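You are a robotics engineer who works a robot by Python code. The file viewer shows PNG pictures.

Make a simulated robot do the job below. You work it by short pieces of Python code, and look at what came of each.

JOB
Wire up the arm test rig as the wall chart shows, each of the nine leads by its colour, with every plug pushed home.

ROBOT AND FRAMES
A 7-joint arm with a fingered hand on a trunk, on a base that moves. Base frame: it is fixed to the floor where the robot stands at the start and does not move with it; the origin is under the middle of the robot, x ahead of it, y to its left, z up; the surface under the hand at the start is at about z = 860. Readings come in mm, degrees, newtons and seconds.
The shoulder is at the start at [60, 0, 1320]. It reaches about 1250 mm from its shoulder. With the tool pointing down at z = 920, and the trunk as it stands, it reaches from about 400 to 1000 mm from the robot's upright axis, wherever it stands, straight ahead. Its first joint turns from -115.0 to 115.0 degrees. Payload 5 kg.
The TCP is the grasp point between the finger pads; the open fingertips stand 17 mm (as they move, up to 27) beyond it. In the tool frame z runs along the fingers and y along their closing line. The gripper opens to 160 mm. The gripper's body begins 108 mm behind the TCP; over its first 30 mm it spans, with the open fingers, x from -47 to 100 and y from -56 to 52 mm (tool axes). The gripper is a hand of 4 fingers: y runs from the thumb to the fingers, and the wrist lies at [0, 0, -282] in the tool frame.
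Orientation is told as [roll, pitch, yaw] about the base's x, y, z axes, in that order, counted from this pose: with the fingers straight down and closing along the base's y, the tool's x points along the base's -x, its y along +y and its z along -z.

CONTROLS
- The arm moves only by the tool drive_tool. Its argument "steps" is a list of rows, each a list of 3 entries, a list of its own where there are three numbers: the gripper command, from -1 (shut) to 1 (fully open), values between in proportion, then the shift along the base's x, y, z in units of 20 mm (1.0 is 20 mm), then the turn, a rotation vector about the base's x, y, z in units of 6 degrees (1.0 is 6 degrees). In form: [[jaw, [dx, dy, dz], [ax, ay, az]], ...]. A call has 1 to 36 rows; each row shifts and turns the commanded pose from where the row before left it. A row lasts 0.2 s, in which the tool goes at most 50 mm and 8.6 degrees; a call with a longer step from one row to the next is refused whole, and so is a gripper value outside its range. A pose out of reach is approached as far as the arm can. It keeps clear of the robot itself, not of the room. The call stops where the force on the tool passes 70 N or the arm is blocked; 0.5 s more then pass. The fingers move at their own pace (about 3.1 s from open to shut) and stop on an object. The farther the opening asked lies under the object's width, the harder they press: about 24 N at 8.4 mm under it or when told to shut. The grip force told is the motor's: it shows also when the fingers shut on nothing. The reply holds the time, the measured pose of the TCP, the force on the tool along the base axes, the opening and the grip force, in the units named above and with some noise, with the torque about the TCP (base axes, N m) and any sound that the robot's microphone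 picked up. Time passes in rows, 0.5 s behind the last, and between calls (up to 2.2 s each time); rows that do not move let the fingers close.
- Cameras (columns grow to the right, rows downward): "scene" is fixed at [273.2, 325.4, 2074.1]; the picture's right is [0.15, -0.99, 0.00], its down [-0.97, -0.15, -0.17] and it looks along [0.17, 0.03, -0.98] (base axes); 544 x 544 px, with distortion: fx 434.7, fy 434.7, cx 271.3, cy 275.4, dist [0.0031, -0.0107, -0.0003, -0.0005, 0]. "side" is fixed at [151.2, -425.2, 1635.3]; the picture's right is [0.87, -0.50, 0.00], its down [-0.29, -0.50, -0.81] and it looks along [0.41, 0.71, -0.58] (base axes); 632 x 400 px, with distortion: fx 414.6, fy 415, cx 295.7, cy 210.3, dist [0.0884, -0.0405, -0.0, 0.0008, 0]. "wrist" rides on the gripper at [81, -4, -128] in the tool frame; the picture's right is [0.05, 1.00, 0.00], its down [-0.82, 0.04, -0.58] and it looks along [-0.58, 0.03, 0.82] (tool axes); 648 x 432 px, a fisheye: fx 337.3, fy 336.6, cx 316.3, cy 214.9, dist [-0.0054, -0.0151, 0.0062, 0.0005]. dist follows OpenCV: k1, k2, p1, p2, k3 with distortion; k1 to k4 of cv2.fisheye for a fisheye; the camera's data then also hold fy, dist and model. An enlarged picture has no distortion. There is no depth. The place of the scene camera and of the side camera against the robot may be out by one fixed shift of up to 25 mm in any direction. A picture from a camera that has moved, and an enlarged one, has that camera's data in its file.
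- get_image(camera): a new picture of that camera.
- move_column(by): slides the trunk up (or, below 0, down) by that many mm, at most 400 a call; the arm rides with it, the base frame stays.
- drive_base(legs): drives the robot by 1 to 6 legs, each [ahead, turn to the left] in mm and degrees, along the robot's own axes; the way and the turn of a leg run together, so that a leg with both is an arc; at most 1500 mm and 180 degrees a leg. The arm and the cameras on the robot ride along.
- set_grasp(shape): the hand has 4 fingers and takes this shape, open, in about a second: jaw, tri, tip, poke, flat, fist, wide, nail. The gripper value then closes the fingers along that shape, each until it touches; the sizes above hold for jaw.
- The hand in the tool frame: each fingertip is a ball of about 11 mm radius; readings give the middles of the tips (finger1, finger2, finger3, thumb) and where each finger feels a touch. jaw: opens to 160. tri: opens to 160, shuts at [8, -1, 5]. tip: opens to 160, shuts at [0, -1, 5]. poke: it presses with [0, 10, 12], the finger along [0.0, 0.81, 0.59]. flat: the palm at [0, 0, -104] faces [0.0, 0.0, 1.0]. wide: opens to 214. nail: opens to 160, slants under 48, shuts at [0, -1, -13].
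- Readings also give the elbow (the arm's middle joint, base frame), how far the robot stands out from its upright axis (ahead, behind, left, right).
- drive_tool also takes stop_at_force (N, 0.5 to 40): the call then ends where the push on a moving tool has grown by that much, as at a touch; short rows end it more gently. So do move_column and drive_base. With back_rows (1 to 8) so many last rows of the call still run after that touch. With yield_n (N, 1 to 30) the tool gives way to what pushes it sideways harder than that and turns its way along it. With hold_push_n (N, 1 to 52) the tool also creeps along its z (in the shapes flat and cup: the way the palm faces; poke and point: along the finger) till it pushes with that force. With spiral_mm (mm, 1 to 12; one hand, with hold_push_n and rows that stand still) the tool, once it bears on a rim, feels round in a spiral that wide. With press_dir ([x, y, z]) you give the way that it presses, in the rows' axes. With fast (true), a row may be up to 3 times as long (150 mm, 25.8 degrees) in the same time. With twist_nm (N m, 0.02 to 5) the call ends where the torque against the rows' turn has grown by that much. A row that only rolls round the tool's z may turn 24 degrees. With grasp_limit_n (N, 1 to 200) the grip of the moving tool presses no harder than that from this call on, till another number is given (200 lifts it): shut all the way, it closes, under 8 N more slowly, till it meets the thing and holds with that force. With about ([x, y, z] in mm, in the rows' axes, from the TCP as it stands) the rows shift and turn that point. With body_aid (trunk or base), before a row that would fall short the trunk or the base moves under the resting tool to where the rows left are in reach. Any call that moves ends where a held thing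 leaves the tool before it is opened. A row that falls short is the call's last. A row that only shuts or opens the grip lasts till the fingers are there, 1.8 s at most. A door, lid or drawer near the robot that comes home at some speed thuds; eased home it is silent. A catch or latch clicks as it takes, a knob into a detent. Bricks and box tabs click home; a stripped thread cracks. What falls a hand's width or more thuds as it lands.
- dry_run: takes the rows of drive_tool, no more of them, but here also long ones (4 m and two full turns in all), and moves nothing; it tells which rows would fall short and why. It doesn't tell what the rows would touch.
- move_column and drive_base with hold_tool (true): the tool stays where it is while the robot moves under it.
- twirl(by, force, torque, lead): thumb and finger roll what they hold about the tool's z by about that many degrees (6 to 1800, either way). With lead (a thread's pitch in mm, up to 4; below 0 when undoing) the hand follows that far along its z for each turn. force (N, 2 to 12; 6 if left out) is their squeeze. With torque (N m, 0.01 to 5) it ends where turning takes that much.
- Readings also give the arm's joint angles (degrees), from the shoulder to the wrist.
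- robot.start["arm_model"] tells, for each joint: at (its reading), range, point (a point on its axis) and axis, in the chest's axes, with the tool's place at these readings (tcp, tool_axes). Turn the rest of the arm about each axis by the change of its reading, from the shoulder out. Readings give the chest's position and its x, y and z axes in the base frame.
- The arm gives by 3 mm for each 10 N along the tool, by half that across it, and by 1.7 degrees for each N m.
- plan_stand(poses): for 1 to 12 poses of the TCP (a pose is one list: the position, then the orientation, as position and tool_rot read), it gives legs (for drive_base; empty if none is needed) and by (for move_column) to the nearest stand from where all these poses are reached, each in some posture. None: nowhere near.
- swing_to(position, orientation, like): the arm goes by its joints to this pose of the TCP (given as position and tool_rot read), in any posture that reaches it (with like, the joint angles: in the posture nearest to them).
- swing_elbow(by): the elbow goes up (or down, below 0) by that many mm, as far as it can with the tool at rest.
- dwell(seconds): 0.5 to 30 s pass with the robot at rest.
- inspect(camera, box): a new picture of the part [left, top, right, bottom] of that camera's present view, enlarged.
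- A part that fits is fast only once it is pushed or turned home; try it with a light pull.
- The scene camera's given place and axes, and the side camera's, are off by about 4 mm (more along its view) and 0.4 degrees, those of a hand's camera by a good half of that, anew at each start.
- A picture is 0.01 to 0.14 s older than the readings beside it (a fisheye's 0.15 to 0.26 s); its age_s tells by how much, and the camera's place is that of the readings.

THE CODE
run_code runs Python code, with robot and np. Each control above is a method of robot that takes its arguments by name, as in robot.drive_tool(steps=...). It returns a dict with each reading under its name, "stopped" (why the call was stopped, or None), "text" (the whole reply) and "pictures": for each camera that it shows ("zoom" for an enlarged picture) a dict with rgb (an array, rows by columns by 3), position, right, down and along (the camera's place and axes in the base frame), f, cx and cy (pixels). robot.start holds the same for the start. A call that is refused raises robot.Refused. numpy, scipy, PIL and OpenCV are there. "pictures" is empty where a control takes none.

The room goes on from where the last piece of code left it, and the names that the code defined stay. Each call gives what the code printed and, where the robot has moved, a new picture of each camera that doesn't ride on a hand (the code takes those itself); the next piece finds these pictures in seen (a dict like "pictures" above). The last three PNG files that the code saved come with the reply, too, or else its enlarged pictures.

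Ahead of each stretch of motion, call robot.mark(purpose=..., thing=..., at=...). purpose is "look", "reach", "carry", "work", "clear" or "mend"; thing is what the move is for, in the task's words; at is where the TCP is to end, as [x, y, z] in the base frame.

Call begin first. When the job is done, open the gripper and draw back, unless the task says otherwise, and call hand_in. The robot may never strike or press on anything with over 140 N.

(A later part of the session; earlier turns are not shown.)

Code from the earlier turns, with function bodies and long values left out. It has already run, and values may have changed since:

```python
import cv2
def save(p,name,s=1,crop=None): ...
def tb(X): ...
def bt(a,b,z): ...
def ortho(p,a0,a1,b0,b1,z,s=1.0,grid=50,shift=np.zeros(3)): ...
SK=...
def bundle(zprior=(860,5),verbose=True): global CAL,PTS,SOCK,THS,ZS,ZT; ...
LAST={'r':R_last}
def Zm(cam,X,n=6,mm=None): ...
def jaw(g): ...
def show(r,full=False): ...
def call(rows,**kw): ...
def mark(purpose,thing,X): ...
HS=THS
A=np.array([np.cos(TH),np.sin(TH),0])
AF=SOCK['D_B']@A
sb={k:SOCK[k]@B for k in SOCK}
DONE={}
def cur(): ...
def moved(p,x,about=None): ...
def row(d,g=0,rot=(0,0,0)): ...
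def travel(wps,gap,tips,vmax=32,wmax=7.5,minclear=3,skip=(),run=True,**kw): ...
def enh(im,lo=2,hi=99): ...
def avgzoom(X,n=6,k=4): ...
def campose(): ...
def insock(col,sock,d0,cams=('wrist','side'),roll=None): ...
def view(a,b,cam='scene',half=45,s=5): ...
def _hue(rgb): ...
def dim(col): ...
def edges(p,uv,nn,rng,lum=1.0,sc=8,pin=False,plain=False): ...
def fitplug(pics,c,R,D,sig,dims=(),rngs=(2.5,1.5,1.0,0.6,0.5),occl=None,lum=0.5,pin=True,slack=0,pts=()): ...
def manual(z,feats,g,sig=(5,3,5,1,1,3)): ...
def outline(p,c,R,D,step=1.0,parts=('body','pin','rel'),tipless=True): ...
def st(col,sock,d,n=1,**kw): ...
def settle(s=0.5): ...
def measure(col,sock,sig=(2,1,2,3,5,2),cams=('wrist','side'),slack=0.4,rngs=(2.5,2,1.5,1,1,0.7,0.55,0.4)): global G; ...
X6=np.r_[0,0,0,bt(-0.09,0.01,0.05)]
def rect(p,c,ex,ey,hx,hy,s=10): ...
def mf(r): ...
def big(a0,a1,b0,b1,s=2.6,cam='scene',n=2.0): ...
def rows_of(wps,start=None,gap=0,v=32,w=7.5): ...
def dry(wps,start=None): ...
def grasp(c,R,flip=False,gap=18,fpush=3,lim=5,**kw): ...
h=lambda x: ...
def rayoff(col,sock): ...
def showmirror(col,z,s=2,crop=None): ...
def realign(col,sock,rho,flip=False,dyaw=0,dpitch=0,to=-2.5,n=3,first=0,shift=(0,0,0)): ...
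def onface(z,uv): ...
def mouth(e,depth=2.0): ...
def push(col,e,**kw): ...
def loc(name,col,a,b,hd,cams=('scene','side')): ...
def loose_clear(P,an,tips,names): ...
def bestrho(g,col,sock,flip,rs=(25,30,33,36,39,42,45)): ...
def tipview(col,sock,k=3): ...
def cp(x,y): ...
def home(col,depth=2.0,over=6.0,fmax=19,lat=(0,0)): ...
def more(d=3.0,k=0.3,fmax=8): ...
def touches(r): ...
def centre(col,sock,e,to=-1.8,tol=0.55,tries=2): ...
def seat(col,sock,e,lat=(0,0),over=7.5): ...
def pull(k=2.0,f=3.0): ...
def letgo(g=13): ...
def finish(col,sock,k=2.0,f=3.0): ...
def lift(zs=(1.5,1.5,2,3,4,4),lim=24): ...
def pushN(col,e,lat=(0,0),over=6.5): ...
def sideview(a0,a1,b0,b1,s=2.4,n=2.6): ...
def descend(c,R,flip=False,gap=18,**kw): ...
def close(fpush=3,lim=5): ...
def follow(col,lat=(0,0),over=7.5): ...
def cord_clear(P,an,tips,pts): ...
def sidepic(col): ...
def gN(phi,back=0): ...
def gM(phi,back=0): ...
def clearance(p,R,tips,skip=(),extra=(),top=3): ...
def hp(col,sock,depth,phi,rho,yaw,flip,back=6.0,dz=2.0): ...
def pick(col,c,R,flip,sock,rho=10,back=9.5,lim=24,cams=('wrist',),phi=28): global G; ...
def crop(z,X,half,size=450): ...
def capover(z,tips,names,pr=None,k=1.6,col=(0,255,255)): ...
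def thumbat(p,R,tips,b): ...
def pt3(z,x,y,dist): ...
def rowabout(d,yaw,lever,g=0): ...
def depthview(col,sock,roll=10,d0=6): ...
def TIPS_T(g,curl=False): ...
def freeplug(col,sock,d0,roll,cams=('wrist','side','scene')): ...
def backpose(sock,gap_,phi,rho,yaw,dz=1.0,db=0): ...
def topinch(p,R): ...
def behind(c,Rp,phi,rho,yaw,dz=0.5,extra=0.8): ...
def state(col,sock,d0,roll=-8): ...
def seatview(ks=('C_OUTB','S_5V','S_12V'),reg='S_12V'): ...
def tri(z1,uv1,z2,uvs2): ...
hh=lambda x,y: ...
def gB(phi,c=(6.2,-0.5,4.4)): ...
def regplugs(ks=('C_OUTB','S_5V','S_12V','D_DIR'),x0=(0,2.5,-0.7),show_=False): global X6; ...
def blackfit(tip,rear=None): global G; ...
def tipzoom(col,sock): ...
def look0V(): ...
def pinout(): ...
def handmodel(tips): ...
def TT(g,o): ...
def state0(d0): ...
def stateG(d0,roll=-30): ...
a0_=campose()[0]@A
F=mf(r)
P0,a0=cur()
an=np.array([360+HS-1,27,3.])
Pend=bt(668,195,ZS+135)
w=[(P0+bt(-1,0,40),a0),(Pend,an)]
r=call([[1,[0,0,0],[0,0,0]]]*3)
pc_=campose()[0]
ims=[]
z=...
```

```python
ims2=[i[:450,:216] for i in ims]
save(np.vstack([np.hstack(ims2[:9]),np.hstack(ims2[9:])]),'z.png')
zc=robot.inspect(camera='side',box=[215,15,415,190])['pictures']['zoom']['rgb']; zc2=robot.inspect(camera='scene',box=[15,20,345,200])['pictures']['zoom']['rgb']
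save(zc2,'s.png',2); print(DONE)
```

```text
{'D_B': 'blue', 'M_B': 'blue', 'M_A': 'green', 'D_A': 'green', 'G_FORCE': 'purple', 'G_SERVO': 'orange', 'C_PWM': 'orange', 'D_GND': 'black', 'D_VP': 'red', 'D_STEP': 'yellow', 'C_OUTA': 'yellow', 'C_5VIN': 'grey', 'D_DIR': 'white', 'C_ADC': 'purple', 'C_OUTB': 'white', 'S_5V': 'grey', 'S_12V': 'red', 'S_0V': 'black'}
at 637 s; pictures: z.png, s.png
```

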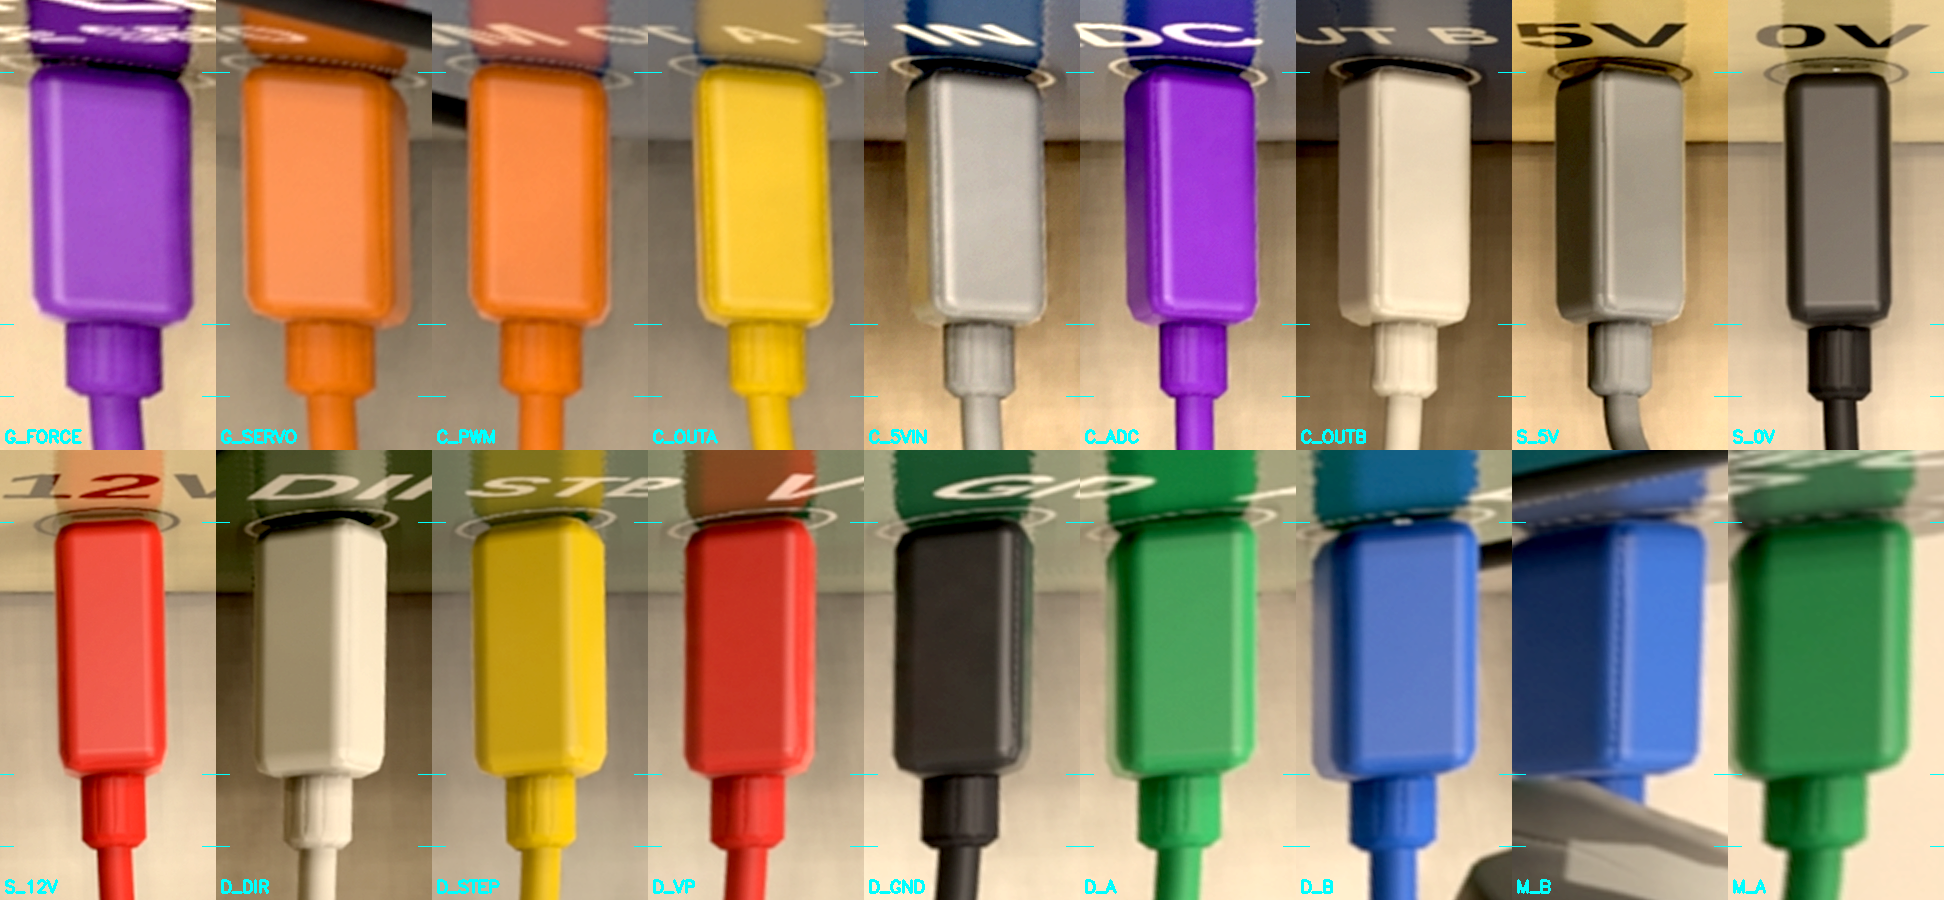

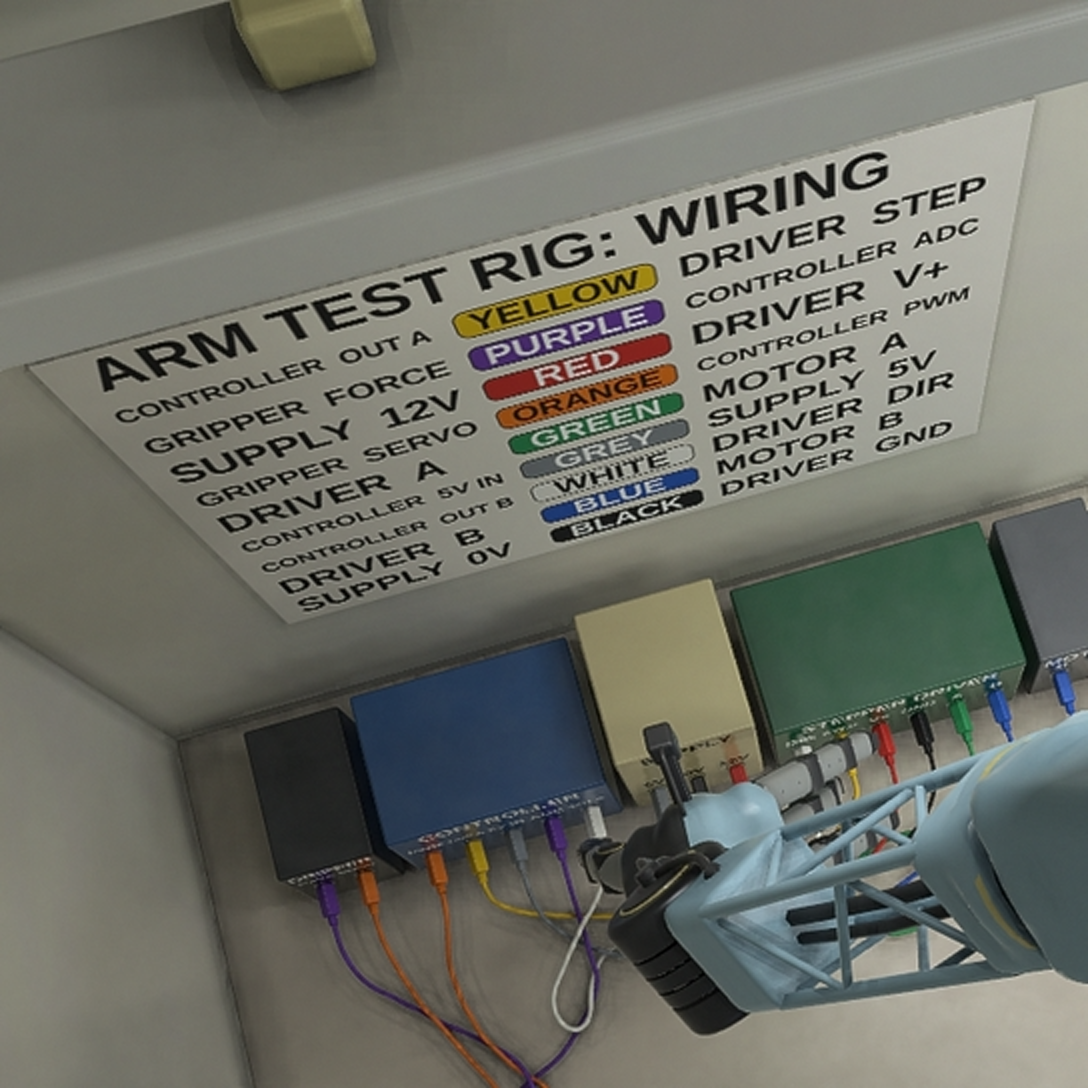

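```python
P0,a0=cur(); Pend=bt(530,150,ZT+260)
mark('clear','arm test rig, wired',Pend)
r=travel([(Pend,a0+[-25,-12,0])],160,TIPS_T(160))
settle(); show(LAST['r'])
z=Zm('side',SOCK['S_12V']-40*A,2.3); save(enh(z['rgb']),'s.png',2.4)
```

```text
rows 8 clear [(77.1, 'supply', 'thd', 0), (90.0, 'supply', 'thd', 1)]
t 639.1 pinch(tb) [ 529.6  150.8 1118.6] ang [333.7  15.    3. ] F(tb) [-0.4  0.2 -0.4] gap 159.6 grip 0.0 stop None
    joints allow a turn about the tool's z of: [360.0, -20.0]
   rows 8 err [-0.4  0.8 -1. ] [ 0.1 -0.1  0.1] q [-12.2, 29.3, 47.3, 131.4, -63.4, 40.1, -160.4]
t 639.6 pinch(tb) [ 529.5  151.1 1118.5] ang [333.9  15.1   3. ] F(tb) [-0.5  0.4 -0.6] gap 159.6 grip 0.1 stop None
    mean force: [-0.05, -0.21, -0.08]
at 640 s; pictures: scene, side, s.png
```

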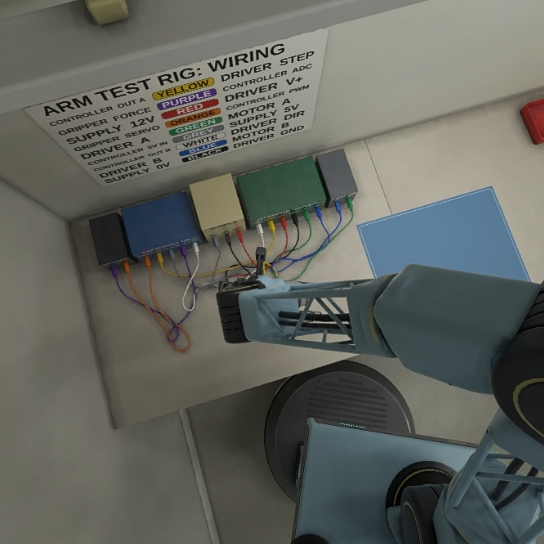

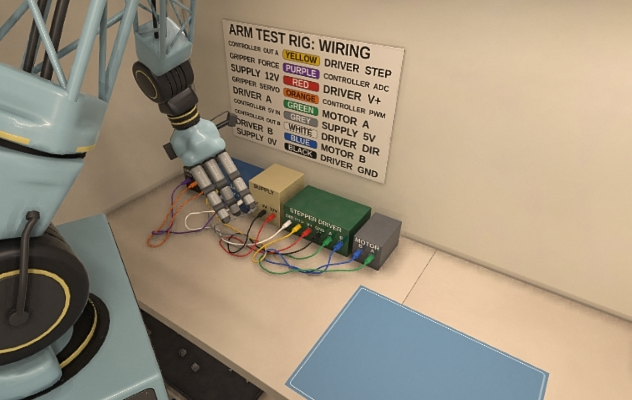

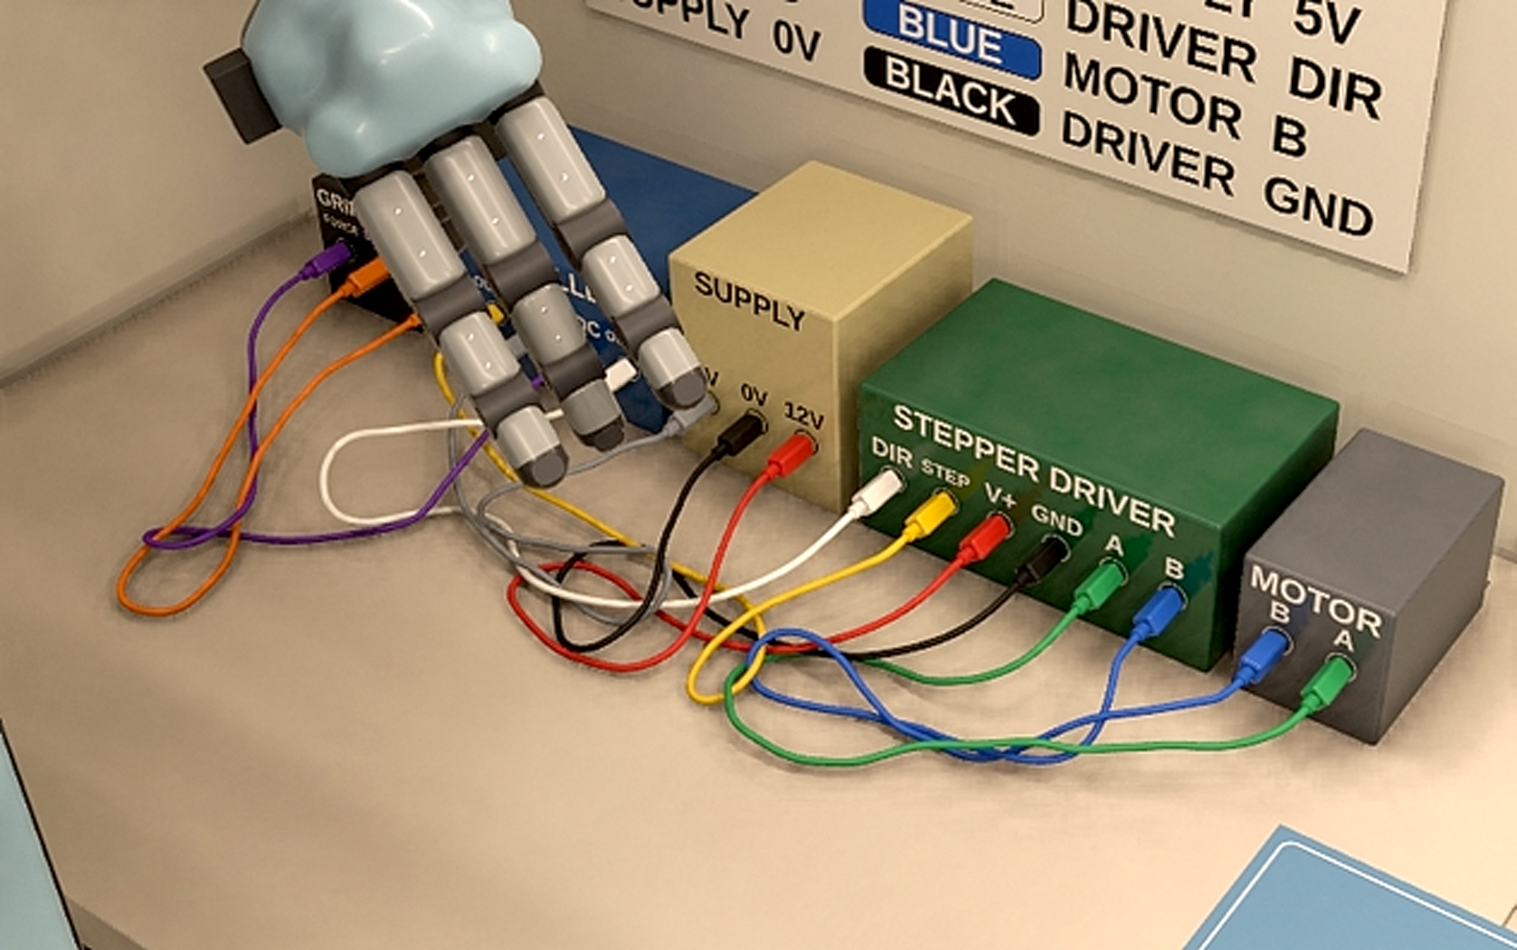

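Request:
hand_in()

```text
Handed in.
```

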